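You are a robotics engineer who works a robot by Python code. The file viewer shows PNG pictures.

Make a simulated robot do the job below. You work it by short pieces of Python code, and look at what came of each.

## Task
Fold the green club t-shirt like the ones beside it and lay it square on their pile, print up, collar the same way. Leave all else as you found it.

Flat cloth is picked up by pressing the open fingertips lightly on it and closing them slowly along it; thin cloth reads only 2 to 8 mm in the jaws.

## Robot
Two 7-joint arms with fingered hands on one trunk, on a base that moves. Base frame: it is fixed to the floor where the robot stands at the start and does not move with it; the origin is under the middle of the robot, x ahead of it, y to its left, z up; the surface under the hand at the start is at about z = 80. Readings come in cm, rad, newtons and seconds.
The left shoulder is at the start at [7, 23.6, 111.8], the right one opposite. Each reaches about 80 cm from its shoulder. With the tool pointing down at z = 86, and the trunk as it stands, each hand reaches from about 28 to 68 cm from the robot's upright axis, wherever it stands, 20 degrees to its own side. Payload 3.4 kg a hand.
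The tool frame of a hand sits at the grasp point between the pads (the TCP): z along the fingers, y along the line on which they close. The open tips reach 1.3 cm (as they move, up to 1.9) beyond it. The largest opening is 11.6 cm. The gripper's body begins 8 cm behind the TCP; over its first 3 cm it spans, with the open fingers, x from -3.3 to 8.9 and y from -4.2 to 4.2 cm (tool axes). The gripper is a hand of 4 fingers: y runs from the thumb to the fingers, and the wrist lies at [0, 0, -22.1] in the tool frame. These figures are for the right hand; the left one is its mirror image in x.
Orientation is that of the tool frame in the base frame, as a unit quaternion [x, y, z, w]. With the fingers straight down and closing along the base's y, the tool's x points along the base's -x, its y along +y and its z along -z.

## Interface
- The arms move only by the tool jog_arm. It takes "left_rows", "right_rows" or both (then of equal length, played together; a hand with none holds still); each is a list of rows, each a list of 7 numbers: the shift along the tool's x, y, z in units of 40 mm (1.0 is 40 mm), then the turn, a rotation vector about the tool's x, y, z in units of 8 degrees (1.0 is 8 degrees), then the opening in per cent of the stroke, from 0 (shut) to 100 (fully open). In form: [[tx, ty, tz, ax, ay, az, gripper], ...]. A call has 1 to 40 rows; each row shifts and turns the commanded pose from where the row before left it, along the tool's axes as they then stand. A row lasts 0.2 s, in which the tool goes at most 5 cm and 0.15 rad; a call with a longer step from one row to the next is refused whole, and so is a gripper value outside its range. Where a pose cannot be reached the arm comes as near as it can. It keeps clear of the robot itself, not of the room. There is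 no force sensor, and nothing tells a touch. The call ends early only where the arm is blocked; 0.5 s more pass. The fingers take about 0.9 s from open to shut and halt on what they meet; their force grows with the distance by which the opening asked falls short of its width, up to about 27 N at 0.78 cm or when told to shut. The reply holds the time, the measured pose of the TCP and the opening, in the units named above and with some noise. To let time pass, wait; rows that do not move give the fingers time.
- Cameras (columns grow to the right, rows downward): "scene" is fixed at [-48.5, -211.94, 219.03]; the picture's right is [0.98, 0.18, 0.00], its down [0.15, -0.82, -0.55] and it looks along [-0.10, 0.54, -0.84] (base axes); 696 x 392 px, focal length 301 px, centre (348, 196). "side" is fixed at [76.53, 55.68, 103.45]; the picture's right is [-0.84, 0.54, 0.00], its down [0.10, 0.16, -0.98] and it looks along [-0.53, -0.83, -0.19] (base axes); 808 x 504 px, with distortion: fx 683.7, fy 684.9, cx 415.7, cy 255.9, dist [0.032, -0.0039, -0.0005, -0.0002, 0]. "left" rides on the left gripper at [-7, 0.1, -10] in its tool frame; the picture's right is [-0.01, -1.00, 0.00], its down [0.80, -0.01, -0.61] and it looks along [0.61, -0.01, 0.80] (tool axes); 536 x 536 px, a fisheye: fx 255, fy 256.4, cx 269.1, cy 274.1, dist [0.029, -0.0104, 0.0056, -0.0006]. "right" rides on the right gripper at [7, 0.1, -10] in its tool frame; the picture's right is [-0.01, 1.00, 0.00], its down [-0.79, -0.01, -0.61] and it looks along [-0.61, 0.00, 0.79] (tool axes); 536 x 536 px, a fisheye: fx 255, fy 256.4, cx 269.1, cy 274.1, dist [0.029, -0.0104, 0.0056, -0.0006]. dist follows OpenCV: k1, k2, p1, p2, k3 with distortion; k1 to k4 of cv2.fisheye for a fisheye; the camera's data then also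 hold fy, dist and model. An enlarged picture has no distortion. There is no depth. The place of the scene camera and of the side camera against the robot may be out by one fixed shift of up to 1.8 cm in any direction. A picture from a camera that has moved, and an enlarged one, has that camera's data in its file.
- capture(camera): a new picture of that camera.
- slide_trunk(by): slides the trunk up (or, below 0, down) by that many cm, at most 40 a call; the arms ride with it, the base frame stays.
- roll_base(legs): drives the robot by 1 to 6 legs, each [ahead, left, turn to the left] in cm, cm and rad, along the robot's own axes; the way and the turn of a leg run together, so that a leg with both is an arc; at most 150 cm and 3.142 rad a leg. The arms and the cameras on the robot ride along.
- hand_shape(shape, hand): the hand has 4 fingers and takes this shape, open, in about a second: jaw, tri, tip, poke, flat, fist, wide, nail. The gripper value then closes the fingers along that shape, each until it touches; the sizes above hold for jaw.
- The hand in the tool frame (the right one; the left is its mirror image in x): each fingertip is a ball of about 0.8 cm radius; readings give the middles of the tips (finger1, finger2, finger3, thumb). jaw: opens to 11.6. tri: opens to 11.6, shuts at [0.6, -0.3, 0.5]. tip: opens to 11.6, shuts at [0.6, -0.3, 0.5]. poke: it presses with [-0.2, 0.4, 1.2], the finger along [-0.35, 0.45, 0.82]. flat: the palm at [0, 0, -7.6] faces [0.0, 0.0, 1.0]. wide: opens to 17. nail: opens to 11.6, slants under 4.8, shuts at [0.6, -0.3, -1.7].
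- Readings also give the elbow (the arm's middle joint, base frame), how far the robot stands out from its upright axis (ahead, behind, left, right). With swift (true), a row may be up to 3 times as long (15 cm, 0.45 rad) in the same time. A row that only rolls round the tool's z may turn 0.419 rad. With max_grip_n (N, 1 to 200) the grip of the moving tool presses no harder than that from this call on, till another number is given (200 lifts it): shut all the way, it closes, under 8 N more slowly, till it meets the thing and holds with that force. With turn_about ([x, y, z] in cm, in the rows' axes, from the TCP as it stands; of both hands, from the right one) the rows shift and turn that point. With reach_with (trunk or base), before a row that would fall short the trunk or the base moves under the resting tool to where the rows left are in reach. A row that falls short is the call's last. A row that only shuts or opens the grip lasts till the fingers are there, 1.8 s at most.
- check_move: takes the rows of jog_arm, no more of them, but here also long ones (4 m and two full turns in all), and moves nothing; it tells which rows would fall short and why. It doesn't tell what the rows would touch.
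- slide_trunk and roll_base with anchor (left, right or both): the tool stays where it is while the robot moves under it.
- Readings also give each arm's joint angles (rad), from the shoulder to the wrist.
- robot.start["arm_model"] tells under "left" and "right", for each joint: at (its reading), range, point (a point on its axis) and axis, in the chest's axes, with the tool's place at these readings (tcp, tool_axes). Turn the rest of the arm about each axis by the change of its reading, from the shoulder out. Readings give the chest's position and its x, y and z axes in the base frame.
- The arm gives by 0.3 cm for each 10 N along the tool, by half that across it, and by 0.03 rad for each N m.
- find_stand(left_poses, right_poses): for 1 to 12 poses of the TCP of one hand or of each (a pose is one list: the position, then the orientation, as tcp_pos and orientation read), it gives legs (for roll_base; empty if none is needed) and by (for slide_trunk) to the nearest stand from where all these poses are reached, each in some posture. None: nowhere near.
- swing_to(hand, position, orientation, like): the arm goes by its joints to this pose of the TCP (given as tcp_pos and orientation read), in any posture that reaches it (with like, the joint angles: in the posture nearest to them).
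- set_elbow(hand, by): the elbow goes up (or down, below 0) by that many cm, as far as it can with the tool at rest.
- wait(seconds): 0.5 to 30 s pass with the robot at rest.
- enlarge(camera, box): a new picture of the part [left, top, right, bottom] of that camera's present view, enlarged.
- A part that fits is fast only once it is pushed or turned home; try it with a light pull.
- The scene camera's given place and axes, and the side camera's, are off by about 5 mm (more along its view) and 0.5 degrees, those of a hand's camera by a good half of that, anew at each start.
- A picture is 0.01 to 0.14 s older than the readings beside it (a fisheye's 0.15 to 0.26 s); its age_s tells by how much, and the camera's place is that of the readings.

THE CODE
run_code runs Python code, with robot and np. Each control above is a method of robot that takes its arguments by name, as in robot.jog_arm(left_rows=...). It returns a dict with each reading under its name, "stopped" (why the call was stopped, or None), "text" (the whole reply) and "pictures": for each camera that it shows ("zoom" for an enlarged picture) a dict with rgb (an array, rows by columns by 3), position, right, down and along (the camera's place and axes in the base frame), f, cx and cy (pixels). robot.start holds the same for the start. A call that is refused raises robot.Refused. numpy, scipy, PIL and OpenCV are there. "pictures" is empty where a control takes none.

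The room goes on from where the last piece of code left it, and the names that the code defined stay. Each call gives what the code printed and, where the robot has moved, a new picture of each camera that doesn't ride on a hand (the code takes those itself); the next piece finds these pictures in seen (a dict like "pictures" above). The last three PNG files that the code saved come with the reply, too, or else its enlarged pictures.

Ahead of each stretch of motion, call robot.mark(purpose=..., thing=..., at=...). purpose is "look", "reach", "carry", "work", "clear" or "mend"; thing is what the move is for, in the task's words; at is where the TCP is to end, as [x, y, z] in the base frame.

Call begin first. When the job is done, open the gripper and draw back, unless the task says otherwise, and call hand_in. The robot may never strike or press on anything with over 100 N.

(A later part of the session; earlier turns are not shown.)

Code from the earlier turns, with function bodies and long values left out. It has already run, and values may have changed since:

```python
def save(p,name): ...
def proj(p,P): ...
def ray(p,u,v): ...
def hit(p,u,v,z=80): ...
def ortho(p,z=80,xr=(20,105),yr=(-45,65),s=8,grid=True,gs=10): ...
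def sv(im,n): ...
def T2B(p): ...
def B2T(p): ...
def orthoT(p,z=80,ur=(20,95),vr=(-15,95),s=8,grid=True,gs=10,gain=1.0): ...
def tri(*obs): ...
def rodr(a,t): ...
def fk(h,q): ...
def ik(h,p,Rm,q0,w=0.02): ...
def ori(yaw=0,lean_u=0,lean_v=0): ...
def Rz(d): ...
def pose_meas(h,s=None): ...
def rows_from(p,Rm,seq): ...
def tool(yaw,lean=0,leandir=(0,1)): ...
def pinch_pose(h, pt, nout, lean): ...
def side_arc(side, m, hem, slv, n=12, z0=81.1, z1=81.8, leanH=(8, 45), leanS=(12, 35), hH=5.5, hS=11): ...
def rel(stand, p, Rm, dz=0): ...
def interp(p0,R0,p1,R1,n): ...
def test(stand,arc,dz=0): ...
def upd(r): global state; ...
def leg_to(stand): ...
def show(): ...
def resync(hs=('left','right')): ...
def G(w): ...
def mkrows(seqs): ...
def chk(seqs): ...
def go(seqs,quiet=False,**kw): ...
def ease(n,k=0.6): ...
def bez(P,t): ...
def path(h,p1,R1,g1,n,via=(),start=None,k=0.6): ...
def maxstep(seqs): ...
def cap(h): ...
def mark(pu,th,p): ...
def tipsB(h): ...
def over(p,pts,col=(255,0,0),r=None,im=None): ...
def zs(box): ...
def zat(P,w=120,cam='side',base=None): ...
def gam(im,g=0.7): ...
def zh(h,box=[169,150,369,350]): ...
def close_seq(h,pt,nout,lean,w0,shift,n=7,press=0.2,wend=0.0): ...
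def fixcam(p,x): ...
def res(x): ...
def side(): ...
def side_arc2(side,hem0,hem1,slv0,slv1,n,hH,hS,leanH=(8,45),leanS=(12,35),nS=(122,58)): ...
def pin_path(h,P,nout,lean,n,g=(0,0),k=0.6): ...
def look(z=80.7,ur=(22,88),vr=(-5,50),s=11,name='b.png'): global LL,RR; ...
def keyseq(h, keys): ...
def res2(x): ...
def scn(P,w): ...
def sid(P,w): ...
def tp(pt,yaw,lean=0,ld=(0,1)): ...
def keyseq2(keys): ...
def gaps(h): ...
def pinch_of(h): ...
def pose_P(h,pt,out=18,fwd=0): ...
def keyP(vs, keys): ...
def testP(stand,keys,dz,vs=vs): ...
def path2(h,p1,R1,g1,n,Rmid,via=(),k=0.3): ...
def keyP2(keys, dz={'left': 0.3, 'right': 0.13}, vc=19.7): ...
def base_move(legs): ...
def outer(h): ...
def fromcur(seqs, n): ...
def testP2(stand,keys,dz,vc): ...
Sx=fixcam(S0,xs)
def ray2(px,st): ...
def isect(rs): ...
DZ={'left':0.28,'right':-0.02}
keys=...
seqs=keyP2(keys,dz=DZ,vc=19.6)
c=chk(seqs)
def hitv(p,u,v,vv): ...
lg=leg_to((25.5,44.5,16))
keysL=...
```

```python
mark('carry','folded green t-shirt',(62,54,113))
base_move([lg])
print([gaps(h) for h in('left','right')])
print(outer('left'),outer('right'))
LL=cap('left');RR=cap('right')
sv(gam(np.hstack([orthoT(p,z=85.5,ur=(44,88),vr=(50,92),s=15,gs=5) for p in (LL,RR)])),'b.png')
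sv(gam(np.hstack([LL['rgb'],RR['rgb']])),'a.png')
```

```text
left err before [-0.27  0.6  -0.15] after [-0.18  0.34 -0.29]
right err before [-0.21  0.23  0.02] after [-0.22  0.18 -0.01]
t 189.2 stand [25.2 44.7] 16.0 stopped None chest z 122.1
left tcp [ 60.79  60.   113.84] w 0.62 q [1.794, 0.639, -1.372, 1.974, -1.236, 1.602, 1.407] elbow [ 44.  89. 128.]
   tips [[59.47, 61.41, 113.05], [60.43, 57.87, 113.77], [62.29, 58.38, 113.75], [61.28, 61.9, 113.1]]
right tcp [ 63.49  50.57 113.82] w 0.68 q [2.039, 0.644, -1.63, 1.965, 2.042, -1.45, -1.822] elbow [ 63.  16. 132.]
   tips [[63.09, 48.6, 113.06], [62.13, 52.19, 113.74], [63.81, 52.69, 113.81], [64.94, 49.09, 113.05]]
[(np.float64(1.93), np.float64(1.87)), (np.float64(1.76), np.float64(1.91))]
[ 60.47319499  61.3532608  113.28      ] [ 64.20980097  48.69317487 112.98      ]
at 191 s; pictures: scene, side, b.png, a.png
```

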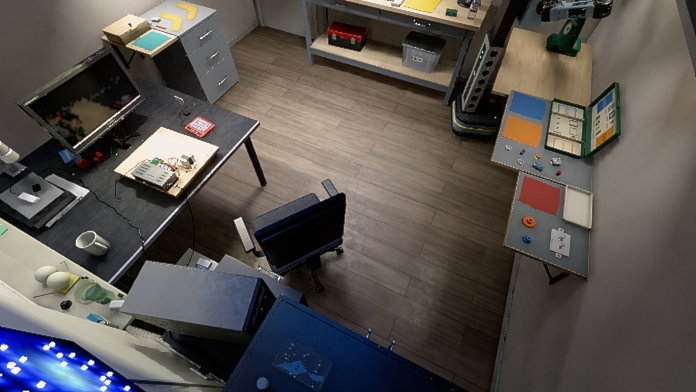

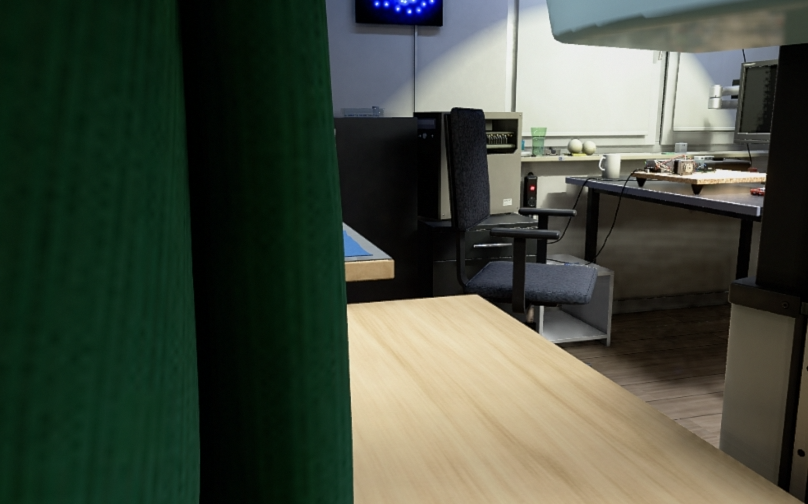

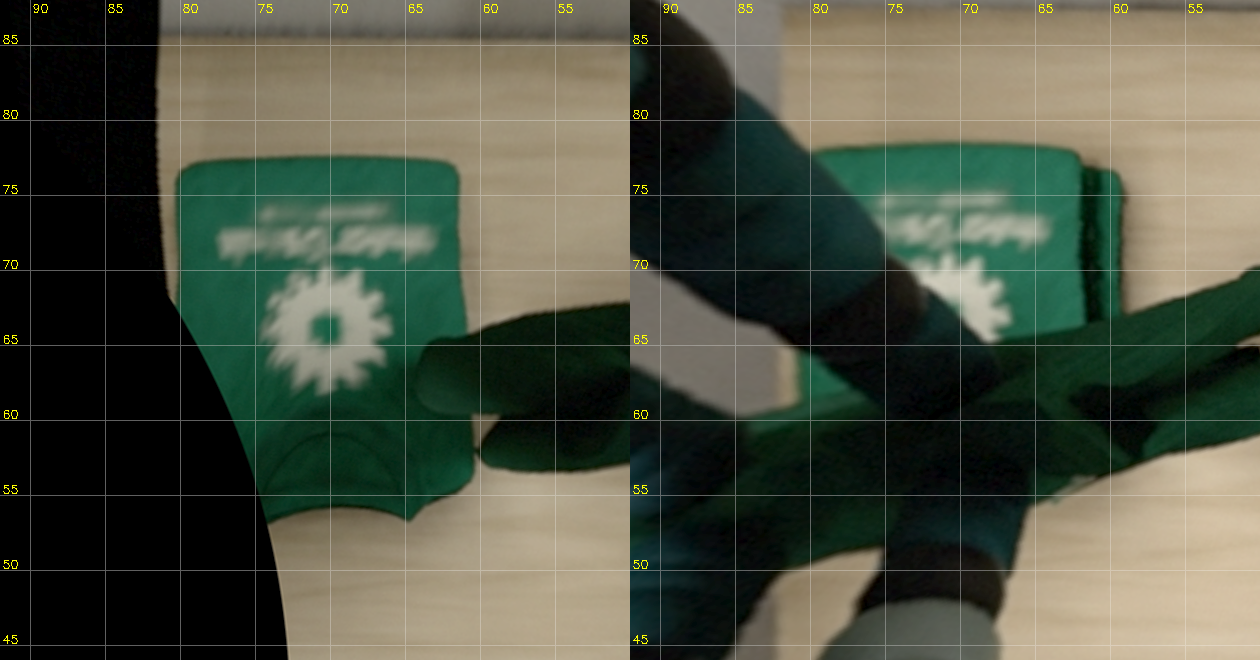

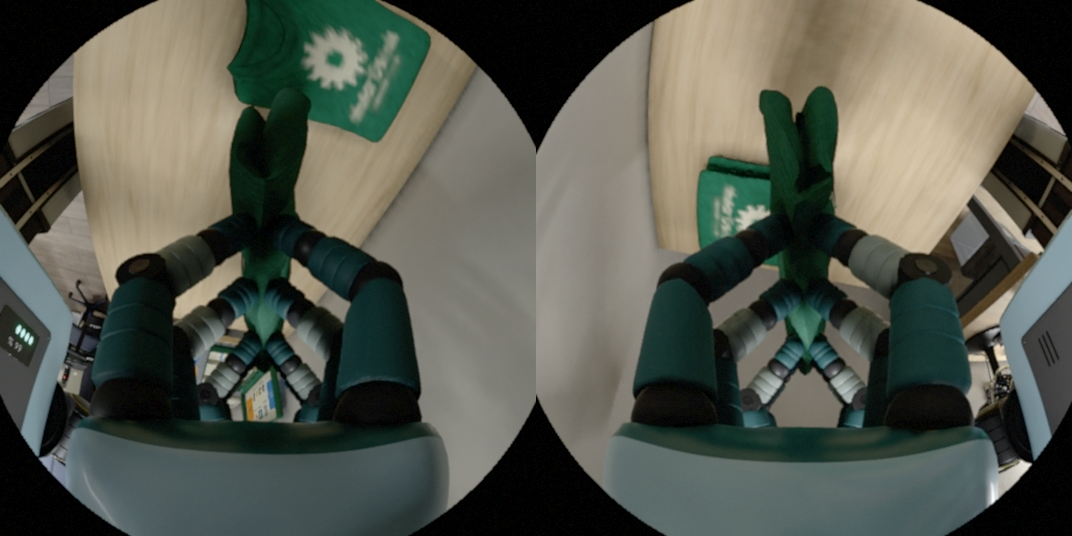

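```python
DZ={'left':0.28,'right':0.0}
def pairpose(c,yaw,hs,out,fwd,w):
    o={}
    for h,s in(('left',1),('right',-1)):
        p,Rm=pose_P(h,(0,s*hs,0),out,fwd)
        o[h]=(Rz(yaw)@p+np.array(c)+[0,0,DZ[h]],Rz(yaw)@Rm,G(w))
    return o
def pairseq(keys):
    # keys: (n,u,v,z,yaw,hs,out,fwd,w)
    o={'left':[],'right':[]}
    for a,b in zip(keys[:-1],keys[1:]):
        for t in np.arange(1,b[0]+1)/b[0]:
            k=np.array(a[1:],float)+(np.array(b[1:],float)-np.array(a[1:],float))*t
            pp=pairpose(k[:3],*k[3:])
            for h in o:o[h].append(pp[h])
    return o
cL,cR=outer('left'),outer('right');c0=(cL+cR)/2-[0,0,0.14];y0=np.degrees(np.arctan2(-(cL-cR)[0],(cL-cR)[1]));print(c0,y0)
keys=[(0,*c0,y0,6.6,11,0,0)]
for t in ease(12,0.8):
    p=bez([c0,(52,64,113.5),(49,70.2,112.5),(48.8,70.2,109.5)],t)
    keys.append((1,*p,y0+(1-y0)*min(1,t*1.15),6.6,11,0,0))
seqs=pairseq(keys)
lay=[(0,48.8,70.2,109.5,1,6.6,11,0,0),(2,50,70.2,107.8,1,6.6,11,2,0),(2,53.3,70.2,106.3,1,6.6,11,5,0),(2,57.3,70.2,104,1,6.6,11,8,0),(3,62.3,70.2,100.8,1,6.6,11,12,0),(3,67.3,70.3,96.8,1,6.6,11,15,0),(3,72,70.35,92,1,6.6,11,15,0),(2,74.5,70.4,89.5,1,6.6,11,13,0),(2,76.5,70.4,88.6,1,6.6,11,10,0)]
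ls=pairseq(lay)
c=chk(seqs);print(maxstep(seqs),c);print(chk({h:seqs[h]+ls[h] for h in seqs}))
```

```text
[ 62.34149798  55.02321783 112.99      ] 16.443888720254638
{'left_rows': (np.float64(3.09), np.float64(0.037), 12), 'right_rows': (np.float64(3.24), np.float64(0.037), 12)} every row is in reach
left 
every row is in reach
left
at 193 s; pictures: scene, side
```

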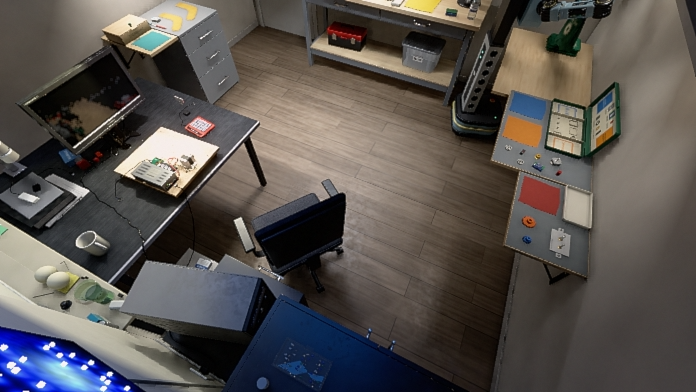

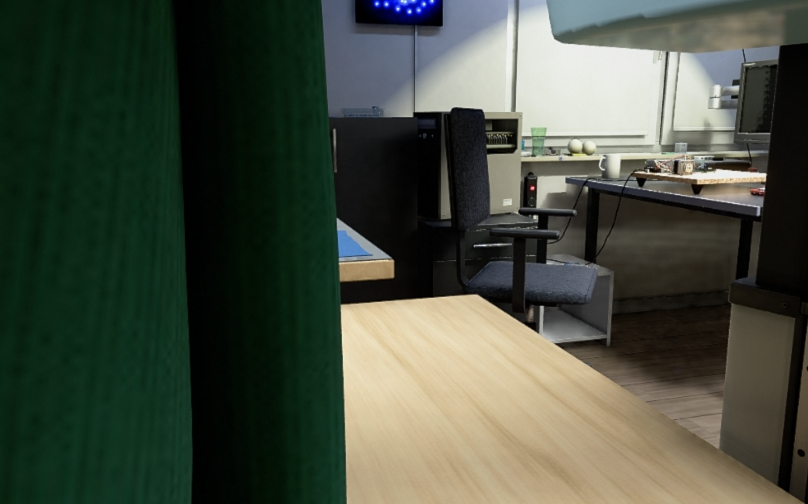

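```python
mark('carry','folded green t-shirt',(76.5,70.4,89.5))
go(seqs)
LL=cap('left');RR=cap('right')
sv(gam(np.hstack([orthoT(p,z=85.5,ur=(40,84),vr=(50,92),s=15,gs=5) for p in (LL,RR)])),'b.png')
sv(gam(scn((60,70,92),56)['rgb'],0.6),'c.png')
```

```text
t 197.3 stand [25.3 44.7] 16.0 stopped None chest z 122.22
left tcp [ 48.47  75.14 110.26] w 0.59 q [1.641, 1.428, -1.248, 2.393, -1.126, 1.684, 0.778] elbow [ 24.  97. 124.]
   tips [[47.58, 76.85, 109.46], [47.56, 73.18, 110.19], [49.35, 73.23, 110.29], [49.39, 76.94, 109.53]]
right tcp [ 48.91  65.43 110.32] w 0.46 q [2.138, -0.009, -1.642, 1.824, 2.018, -1.21, -1.094] elbow [ 60.  33. 137.]
   tips [[48.01, 63.63, 109.56], [48.13, 67.41, 110.24], [49.79, 67.39, 110.3], [49.94, 63.78, 109.69]]
left err [-0.25  0.11 -0.37] [-0.7 -0.2  0.4] w 0.59
right err [ 0.03  0.06 -0.03] [-0.6 -0.3 -0.2] w 0.46
at 197 s; pictures: scene, side, b.png, c.png
```

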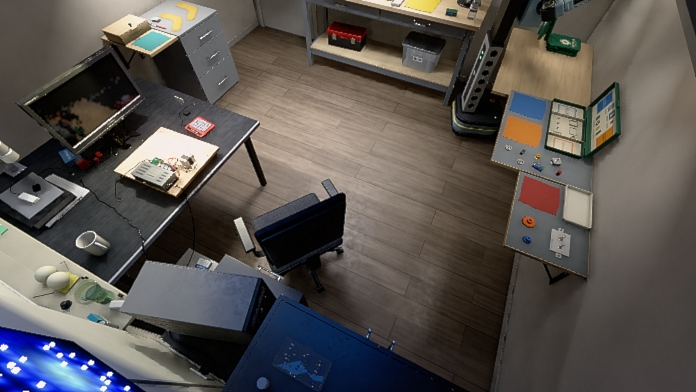

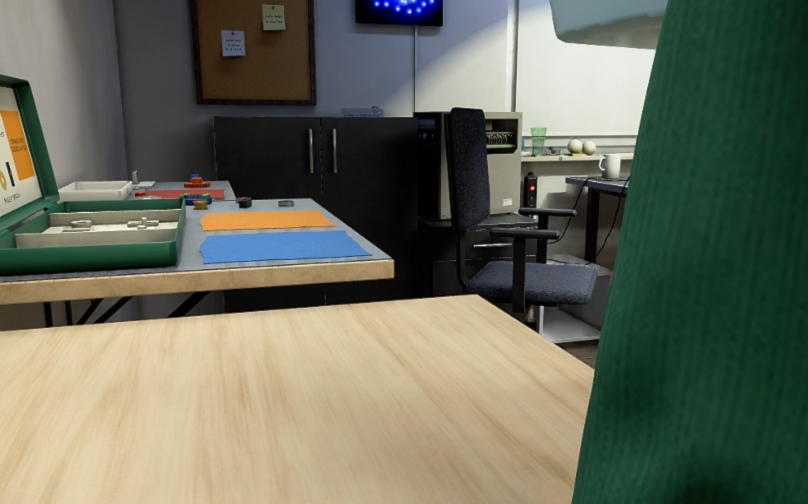

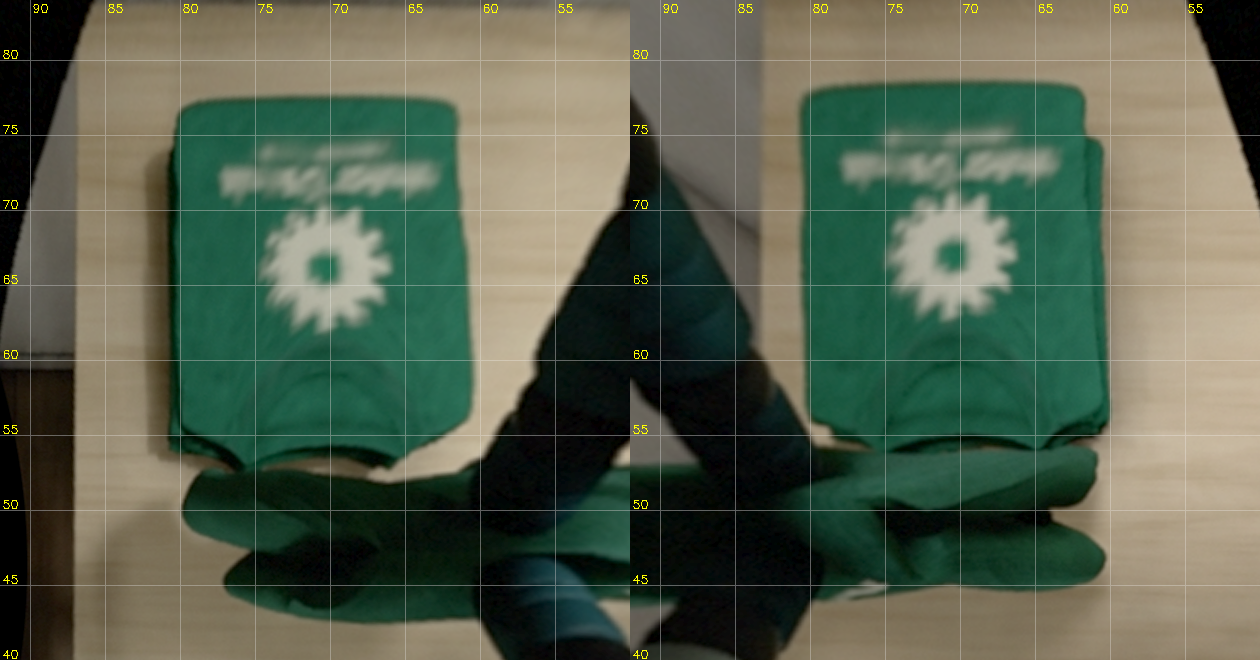

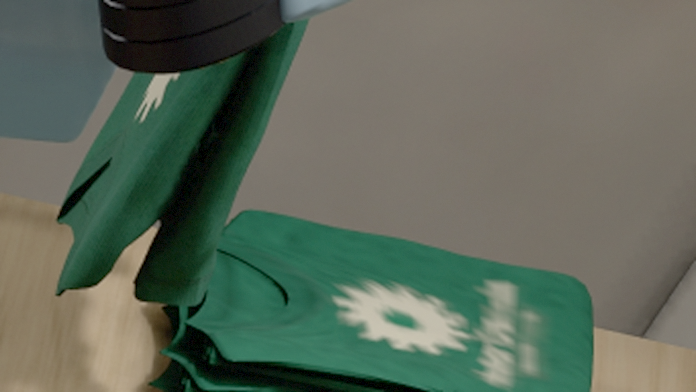

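```python
lay=[(0,48.8,70.2,109.5,1,6.6,11,0,0),(2,50,70.5,107.9,1,6.6,11,2,0),(2,53.3,70.6,106.4,1,6.6,11,5,0),(2,57.3,70.6,104.1,1,6.6,11,8,0),(3,62.3,70.6,100.8,1,6.6,11,12,0),(3,67.3,70.6,96.8,1,6.6,11,15,0)]
ls=pairseq(lay)
mark('carry','folded green t-shirt',(76.5,70.6,89.5))
go(ls)
LL=cap('left');RR=cap('right')
sv(gam(np.hstack([orthoT(p,z=86,ur=(44,88),vr=(50,92),s=15,gs=5) for p in (LL,RR)])),'b.png')
sv(gam(scn((63,70,88),46)['rgb'],0.6),'c.png')
sv(gam(np.hstack([LL['rgb'],RR['rgb']])),'a.png')
```

```text
t 200.4 stand [25.3 44.7] 16.0 stopped None chest z 122.24
left tcp [67.1  75.62 97.53] w 0.56 q [1.456, 0.674, -1.506, 1.386, -1.368, 1.689, 0.489] elbow [ 44.  90. 120.]
   tips [[66.04, 77.34, 96.99], [66.18, 73.67, 97.69], [67.94, 73.7, 97.33], [67.8, 77.31, 96.46]]
right tcp [67.52 65.65 97.56] w 0.41 q [1.651, 0.059, -1.808, 1.192, 2.035, -1.26, -1.817] elbow [ 65.  32. 124.]
   tips [[66.45, 63.87, 97.0], [66.63, 67.47, 97.74], [68.27, 67.63, 97.32], [68.24, 64.09, 96.7]]
left err [-0.34  0.19 -0.37] [-0.2 -0.   0.1] w 0.56
right err [-0.08 -0.13 -0.06] [-0.5  0.1 -0.3] w 0.41
at 201 s; pictures: scene, side, b.png, c.png, a.png
```

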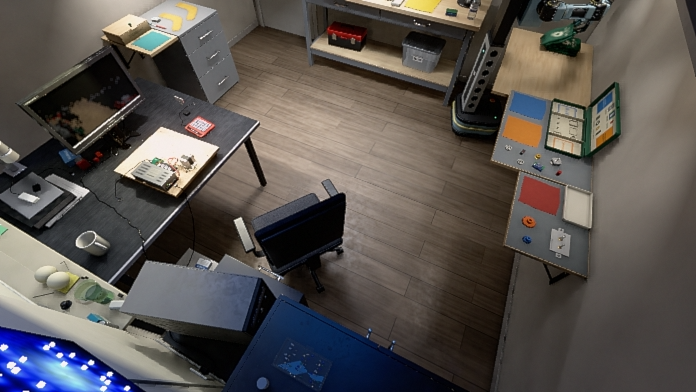

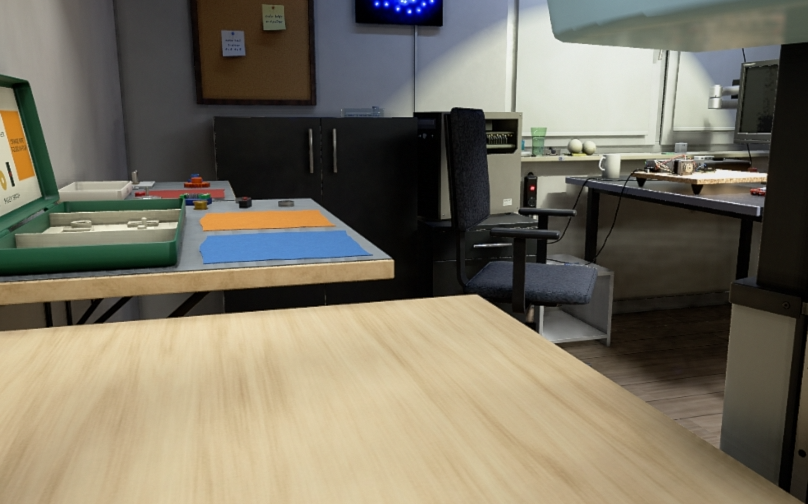

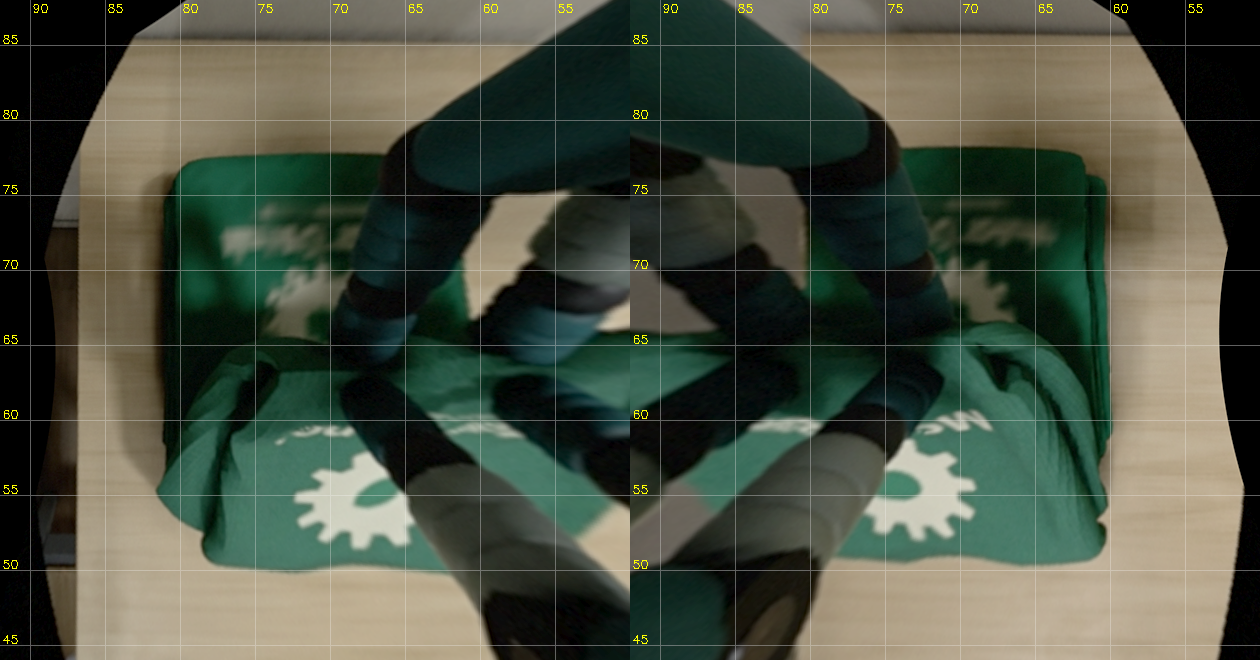

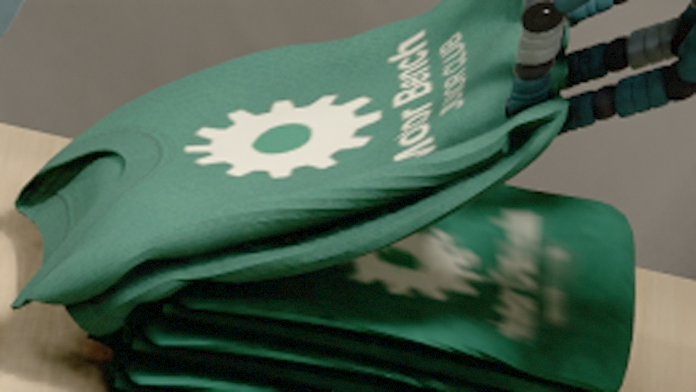

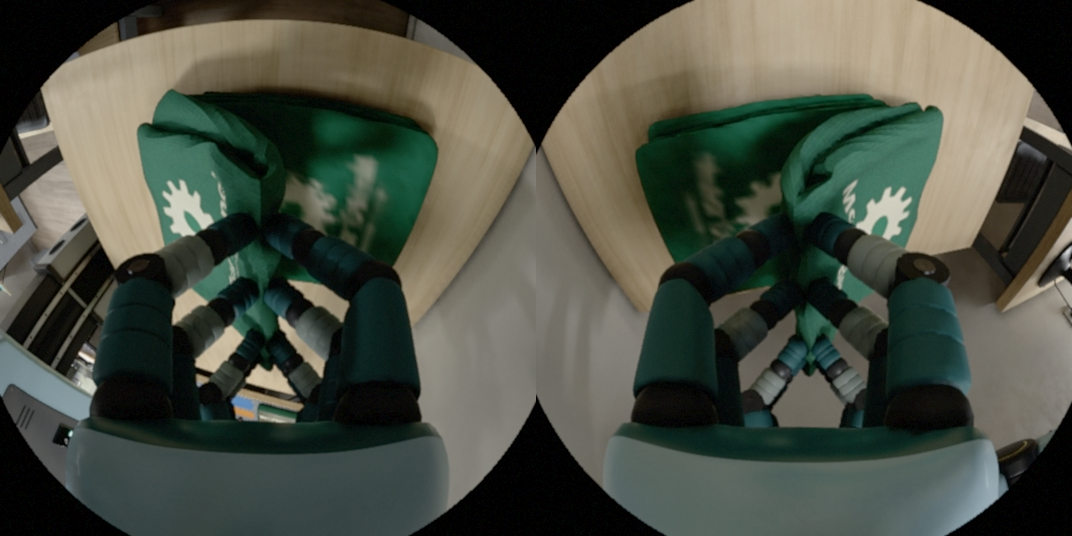

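```python
lay=[(0,67.3,70.6,96.8,1,6.6,11,15,0),(3,71.2,70.6,95.2,1,6.6,11,16,0),(3,74,70.6,92.3,1,6.6,11,15,0),(2,75,70.6,90.3,1,6.6,11,14,0)]
ls=pairseq(lay)
c=chk(ls);print(c)
if c.startswith('every'):
    mark('carry','folded green t-shirt',(76.5,70.6,89.5))
    go(ls)
    LL=cap('left');RR=cap('right')
    sv(gam(np.hstack([orthoT(p,z=87,ur=(44,88),vr=(50,92),s=15,gs=5) for p in (LL,RR)])),'b.png')
    sv(gam(scn((65,70,87),46)['rgb'],0.6),'c.png')
    sv(gam(np.hstack([LL['rgb'],RR['rgb']])),'a.png')
```

```text
every row is in reach
left 
t 204.0 stand [25.3 44.7] 16.0 stopped None chest z 122.23
left tcp [74.94 75.55 91.1 ] w 0.43 q [1.384, 0.29, -1.543, 0.712, -1.433, 1.623, 0.18] elbow [ 50.  82. 118.]
   tips [[73.73, 77.29, 90.47], [74.02, 73.6, 91.26], [75.78, 73.63, 90.92], [75.65, 77.24, 90.04]]
right tcp [75.53 65.6  91.15] w 0.48 q [1.45, -0.154, -1.787, 0.569, 1.984, -1.342, -2.19] elbow [ 62.  38. 118.]
   tips [[74.47, 63.85, 90.62], [74.64, 67.43, 91.31], [76.3, 67.58, 90.93], [76.27, 63.92, 90.24]]
left err [-0.19  0.12 -0.31] [-0.4  0.   0.1] w 0.43
right err [ 0.24 -0.17  0.02] [-0.3 -0.1 -0.6] w 0.48
at 204 s; pictures: scene, side, b.png, c.png, a.png
```

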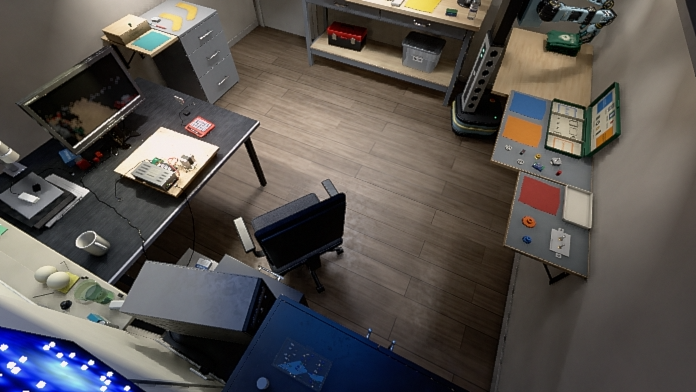

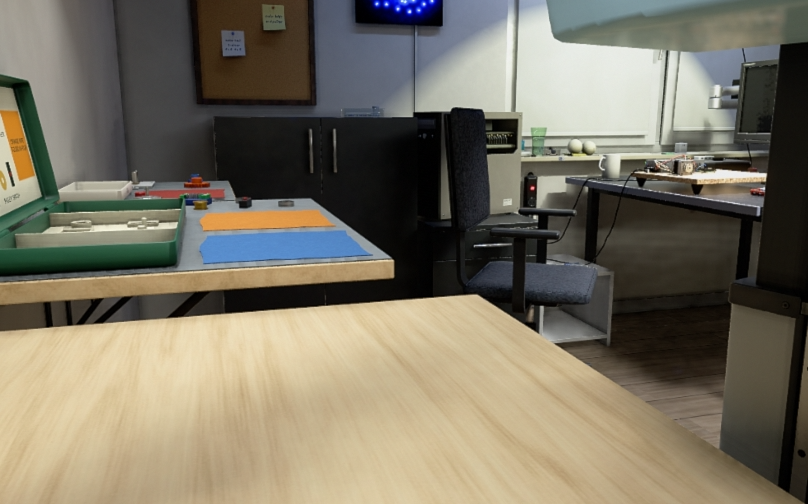

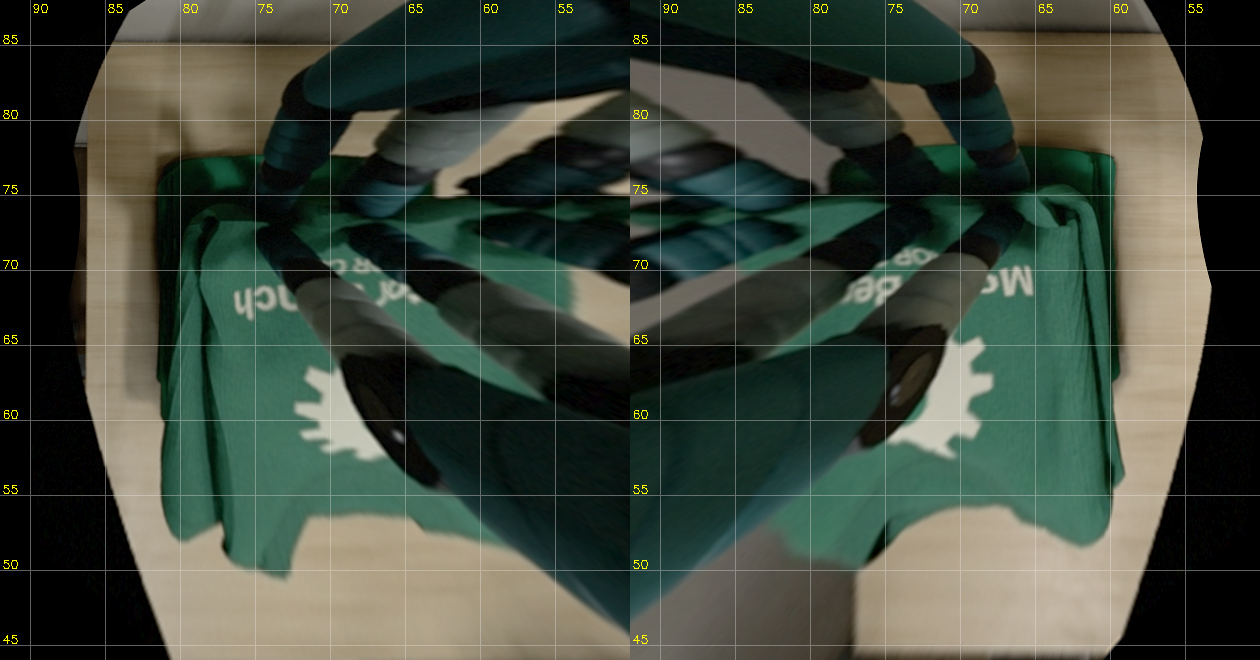

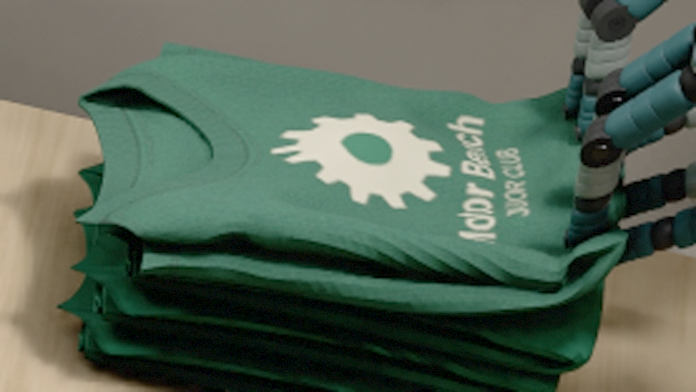

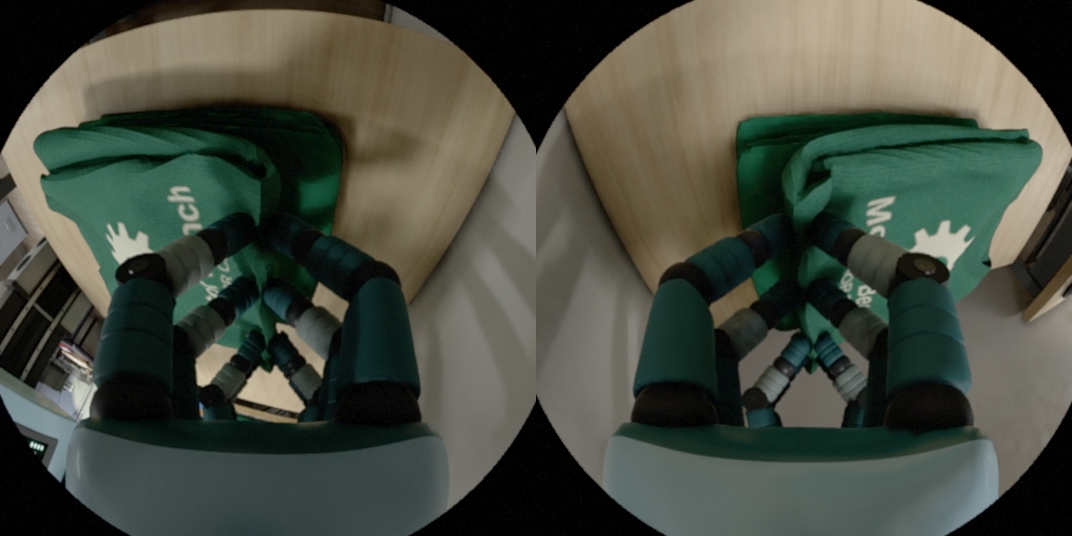

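```python
lay=[(0,75,70.6,90.3,1,6.6,11,14,0),(3,76.2,70.6,88.4,1,6.6,11,10,0),(1,76.7,70.6,88.4,1,6.6,11,7,1.8),(2,78.0,70.6,88.8,1,6.6,11,-2,3.2),(3,80.2,70.6,89.9,1,6.6,11,-16,3.2),(2,80.2,70.6,93,1,6.9,12,-20,3.2),(3,76,70.6,98,1,8.5,13,-16,3.6)]
ls=pairseq(lay)
c=chk(ls);print(maxstep(ls),c)
if c.startswith('every'):
    mark('carry','folded green t-shirt',(76.2,70.6,89.3))
    go({h:ls[h][:3] for h in ls},quiet=True)
    mark('clear','folded green t-shirt',(76,70.6,99))
    go({h:ls[h][3:] for h in ls})
    LL=cap('left');RR=cap('right')
    sv(gam(np.hstack([orthoT(p,z=87.5,ur=(44,88),vr=(50,92),s=15,gs=5) for p in (LL,RR)])),'b.png')
    sv(gam(scn((66,70,87),46)['rgb'],0.6),'c.png')
    sv(gam(np.hstack([LL['rgb'],RR['rgb']])),'a.png')
```

```text
{'left_rows': (np.float64(2.25), np.float64(0.081), 14), 'right_rows': (np.float64(2.24), np.float64(0.081), 14)} every row is in reach
left 
left err [-0.12  0.22 -0.31] [-0.6 -0.1  0.2] w 0.43
right err [-0.1  -0.29  0.03] [-0.1  0.1 -0.5] w 0.49
t 208.9 stand [25.3 44.7] 16.0 stopped None chest z 122.12
left tcp [75.31 77.46 98.76] w 3.56 q [1.457, 0.833, -1.489, 1.546, -1.55, 1.215, 0.403] elbow [ 40.  93. 120.]
   tips [[72.97, 79.14, 97.19], [72.88, 75.4, 97.94], [77.89, 75.6, 99.5], [78.0, 79.23, 98.67]]
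right tcp [75.82 63.61 98.92] w 3.57 q [1.911, 0.12, -2.056, 1.478, 1.663, -0.949, -1.559] elbow [ 64.  31. 130.]
   tips [[73.57, 61.84, 97.31], [73.37, 65.61, 98.19], [78.26, 65.61, 99.68], [78.57, 62.02, 98.73]]
left err [-0.32  0.11 -0.4 ] [-0.5 -0.1  0.3] w 3.56
right err [-0.05 -0.23  0.04] [-0.2 -0.3 -0.6] w 3.57
at 209 s; pictures: scene, side, b.png, c.png, a.png
```

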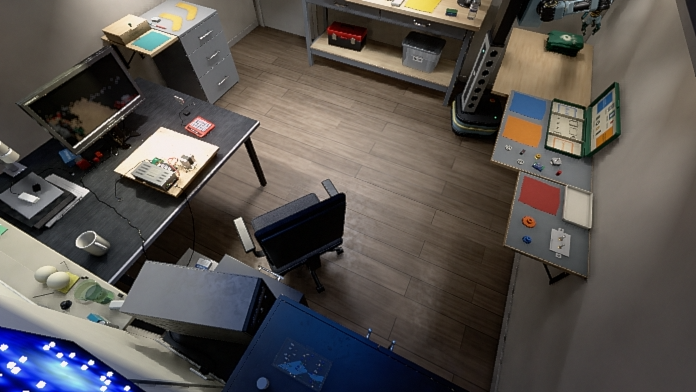

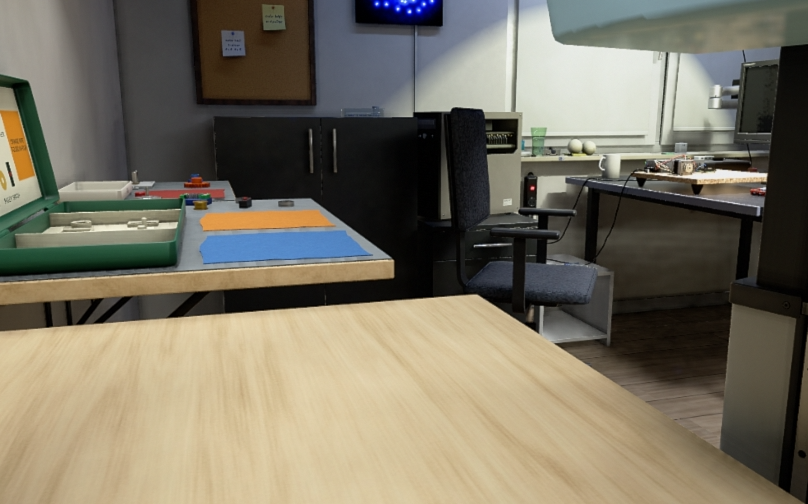

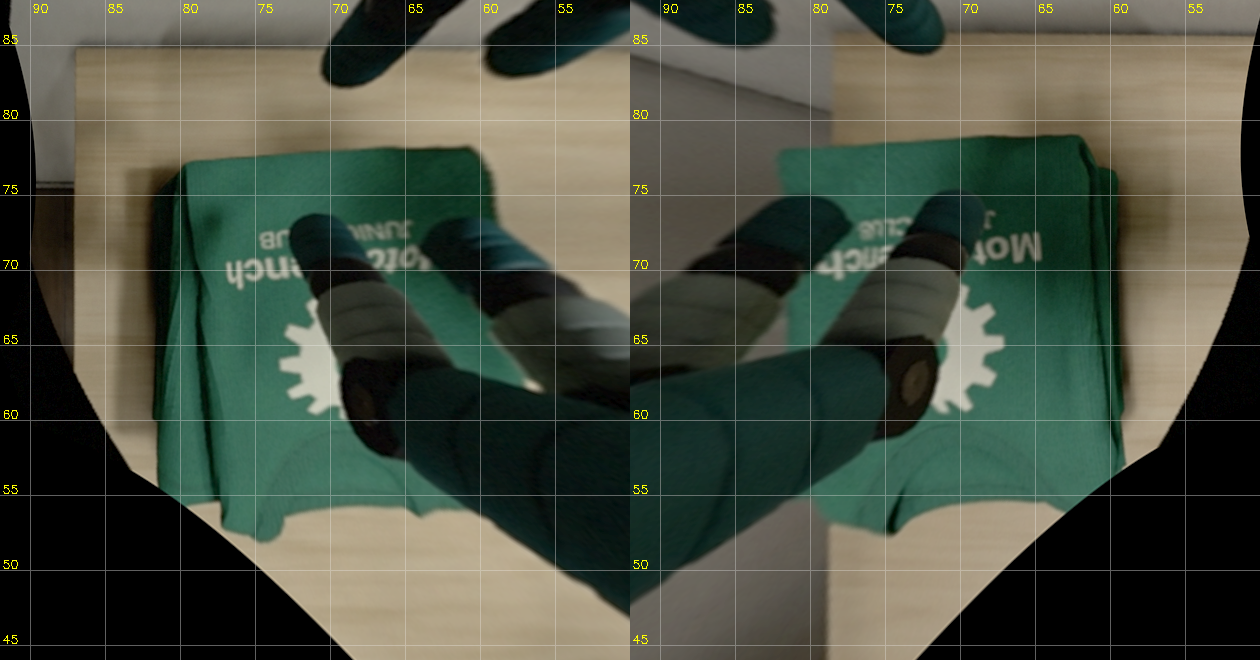

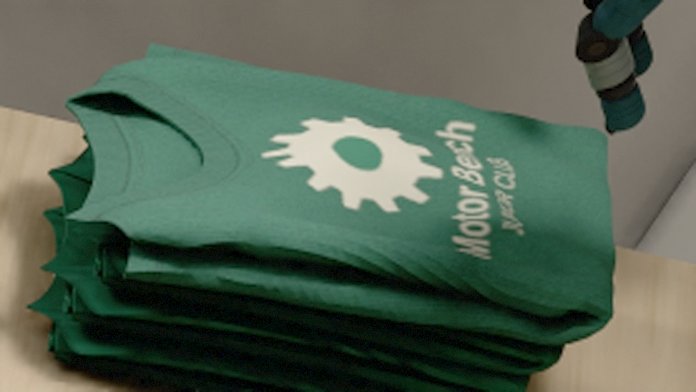

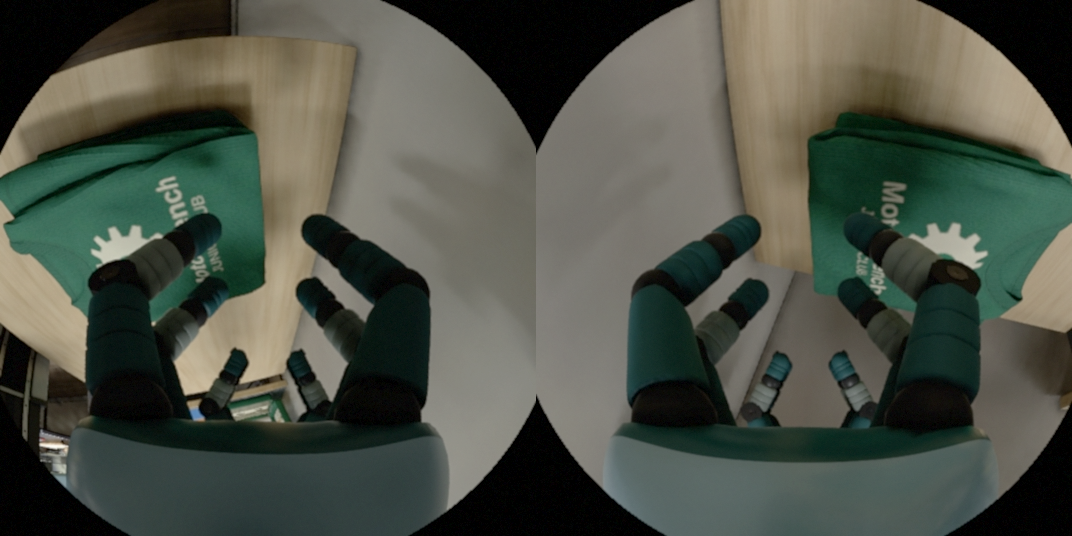

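```python
seq = pairseq([(0,76,70.6,98,1,8.5,13,-16,3.6),(8,52,62,104,8,14,8,-5,11.6)])
print(maxstep(seq))
print(chk(seq))
```

```text
{'left_rows': (np.float64(3.36), np.float64(0.032), 8), 'right_rows': (np.float64(3.42), np.float64(0.03), 8)}
every row is in reach
left
at 209 s; pictures: scene, side
```

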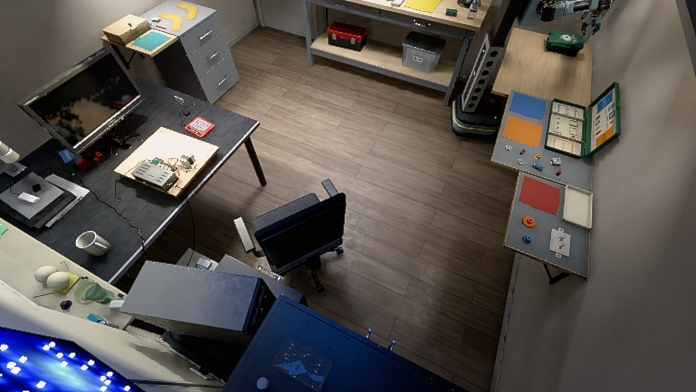

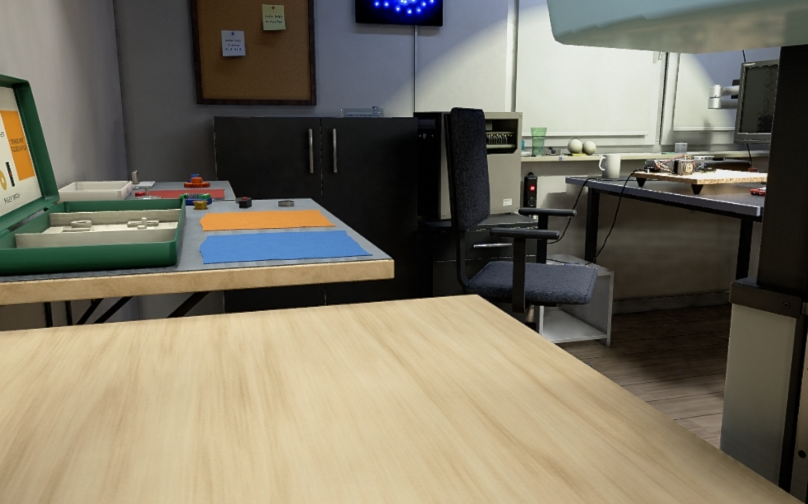

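```python
mark('clear','green club t-shirt on the pile',(52,62,104))
r=go(seq)
pl=cap('left'); pr=cap('right')
sv(np.hstack([pl['rgb'],pr['rgb']]),'hands.png')
a=orthoT(pl,88,(42,90),(48,94),12,gs=5,gain=1.4); b=orthoT(pr,88,(42,90),(48,94),12,gs=5,gain=1.4)
sv(np.hstack([a,b]),'ortho.png')
z=scn((66,70,86),46)
sv(gam(z['rgb']) if callable(gam) else z['rgb'],'scn.png')
```

```text
t 211.1 stand [25.3 44.7] 16.0 stopped None chest z 122.0
left tcp [ 49.93  74.29 104.89] w 11.62 q [1.578, 1.433, -1.377, 2.505, -1.396, 1.517, 0.944] elbow [ 24.  97. 123.]
   tips [[43.26, 75.11, 103.57], [43.71, 71.39, 104.07], [56.7, 73.31, 105.26], [56.24, 76.94, 104.78]]
right tcp [ 53.73  49.77 104.87] w 11.58 q [2.243, 0.485, -1.902, 2.388, 1.864, -1.075, -1.23] elbow [ 61.  20. 137.]
   tips [[47.4, 47.15, 103.57], [46.99, 50.79, 103.99], [60.07, 52.55, 105.19], [60.57, 49.03, 104.79]]
left err [-0.31  0.23 -0.15] [-0.4 -0.2  0.4] w 11.62
right err [ 0.1  -0.16  0.11] [-0.5 -0.3 -0.4] w 11.58
at 211 s; pictures: scene, side, hands.png, ortho.png, scn.png
```

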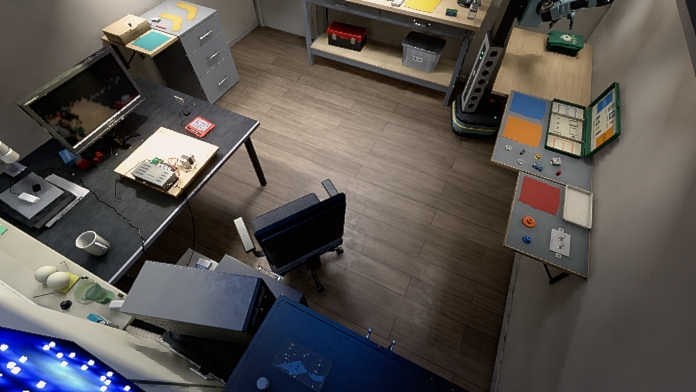

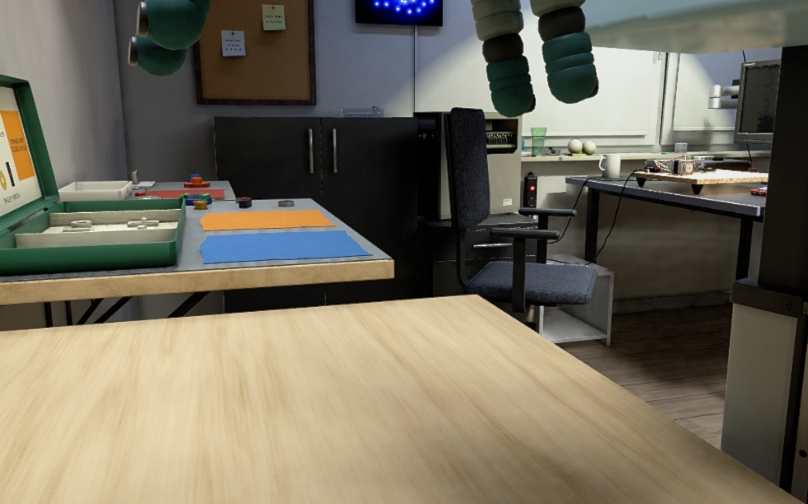

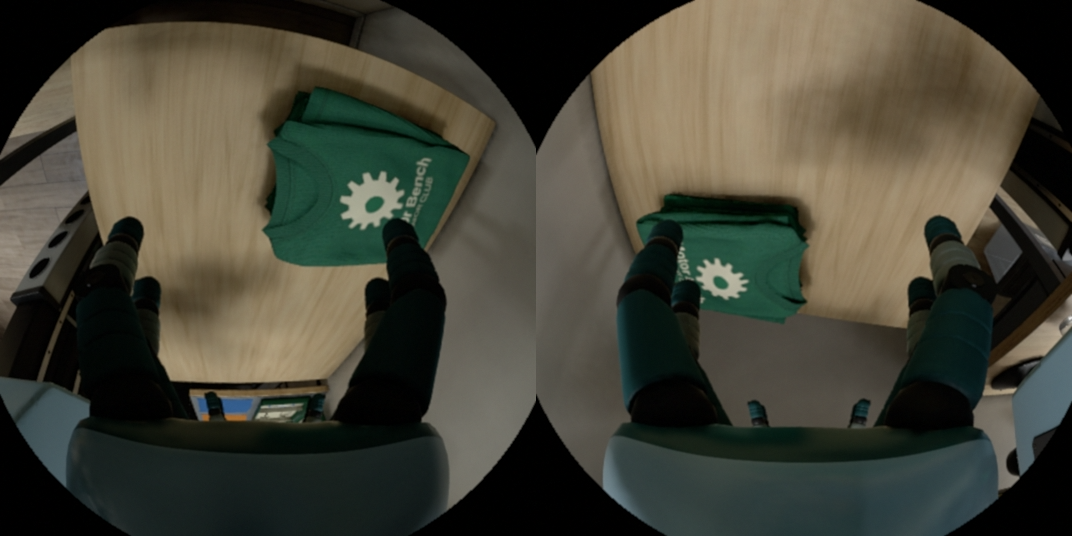

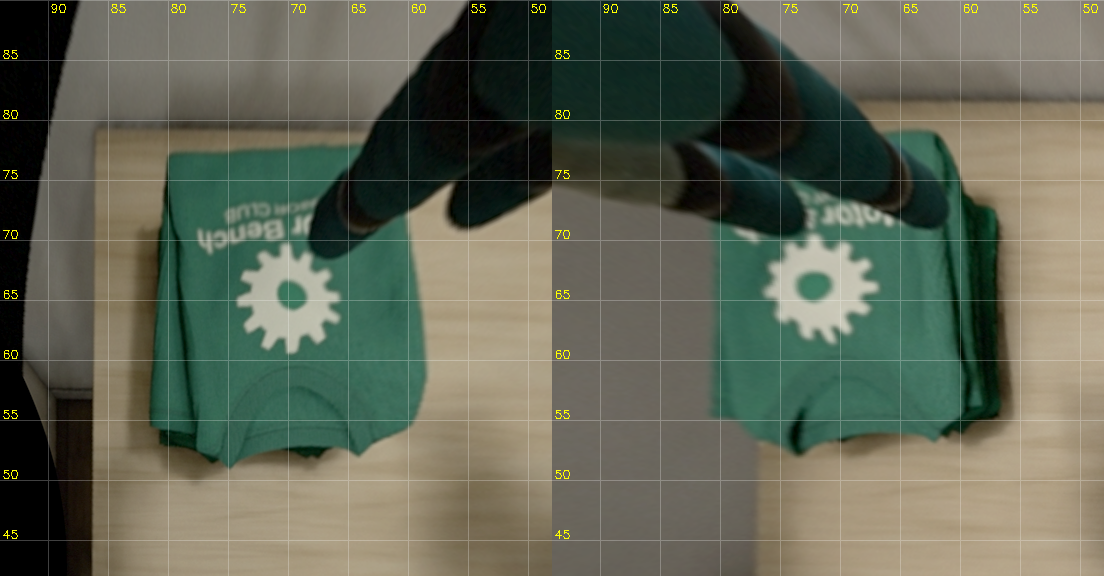

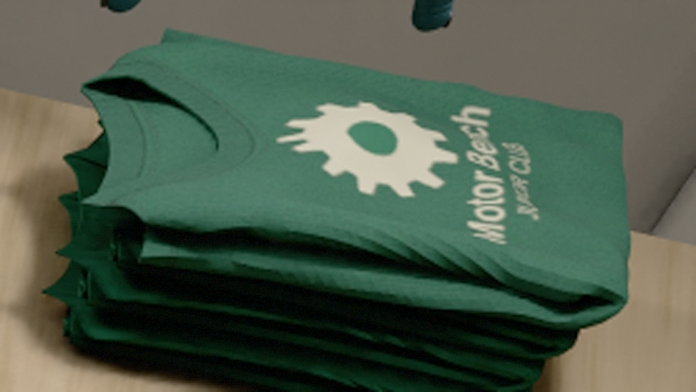

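```python
z1=robot.enlarge(camera='left',box=[240,60,500,300])['pictures']['zoom']
z2=robot.enlarge(camera='right',box=[70,160,300,350])['pictures']['zoom']
sv(gam(z1['rgb']),'zl.png'); sv(gam(z2['rgb']),'zr.png')
z=scn((66,70,85),70); sv(gam(z['rgb']),'scn.png')
```

```text
at 211 s; pictures: zl.png, zr.png, scn.png
```

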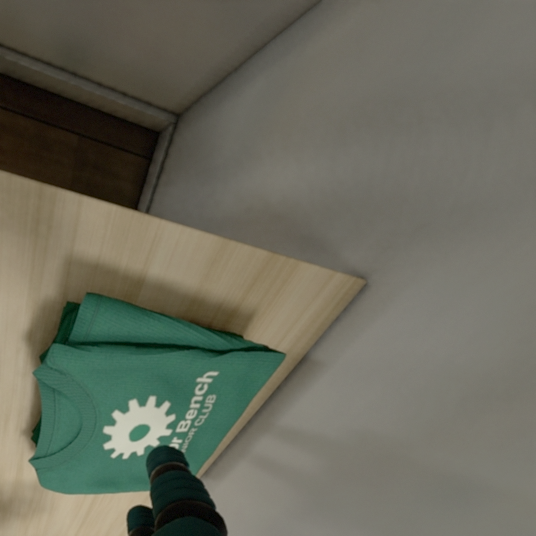

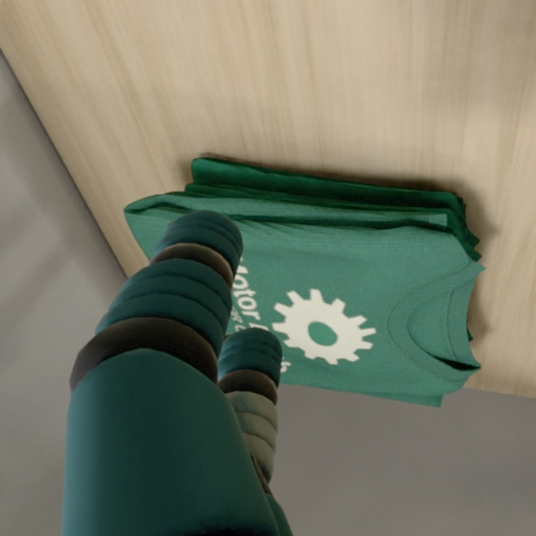

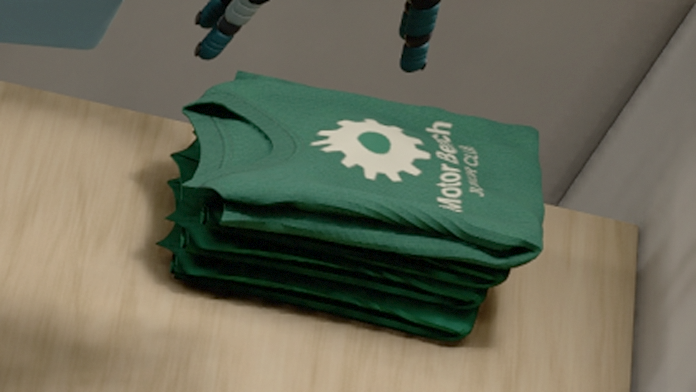

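Request:
hand_in()

```text
Handed in.
```

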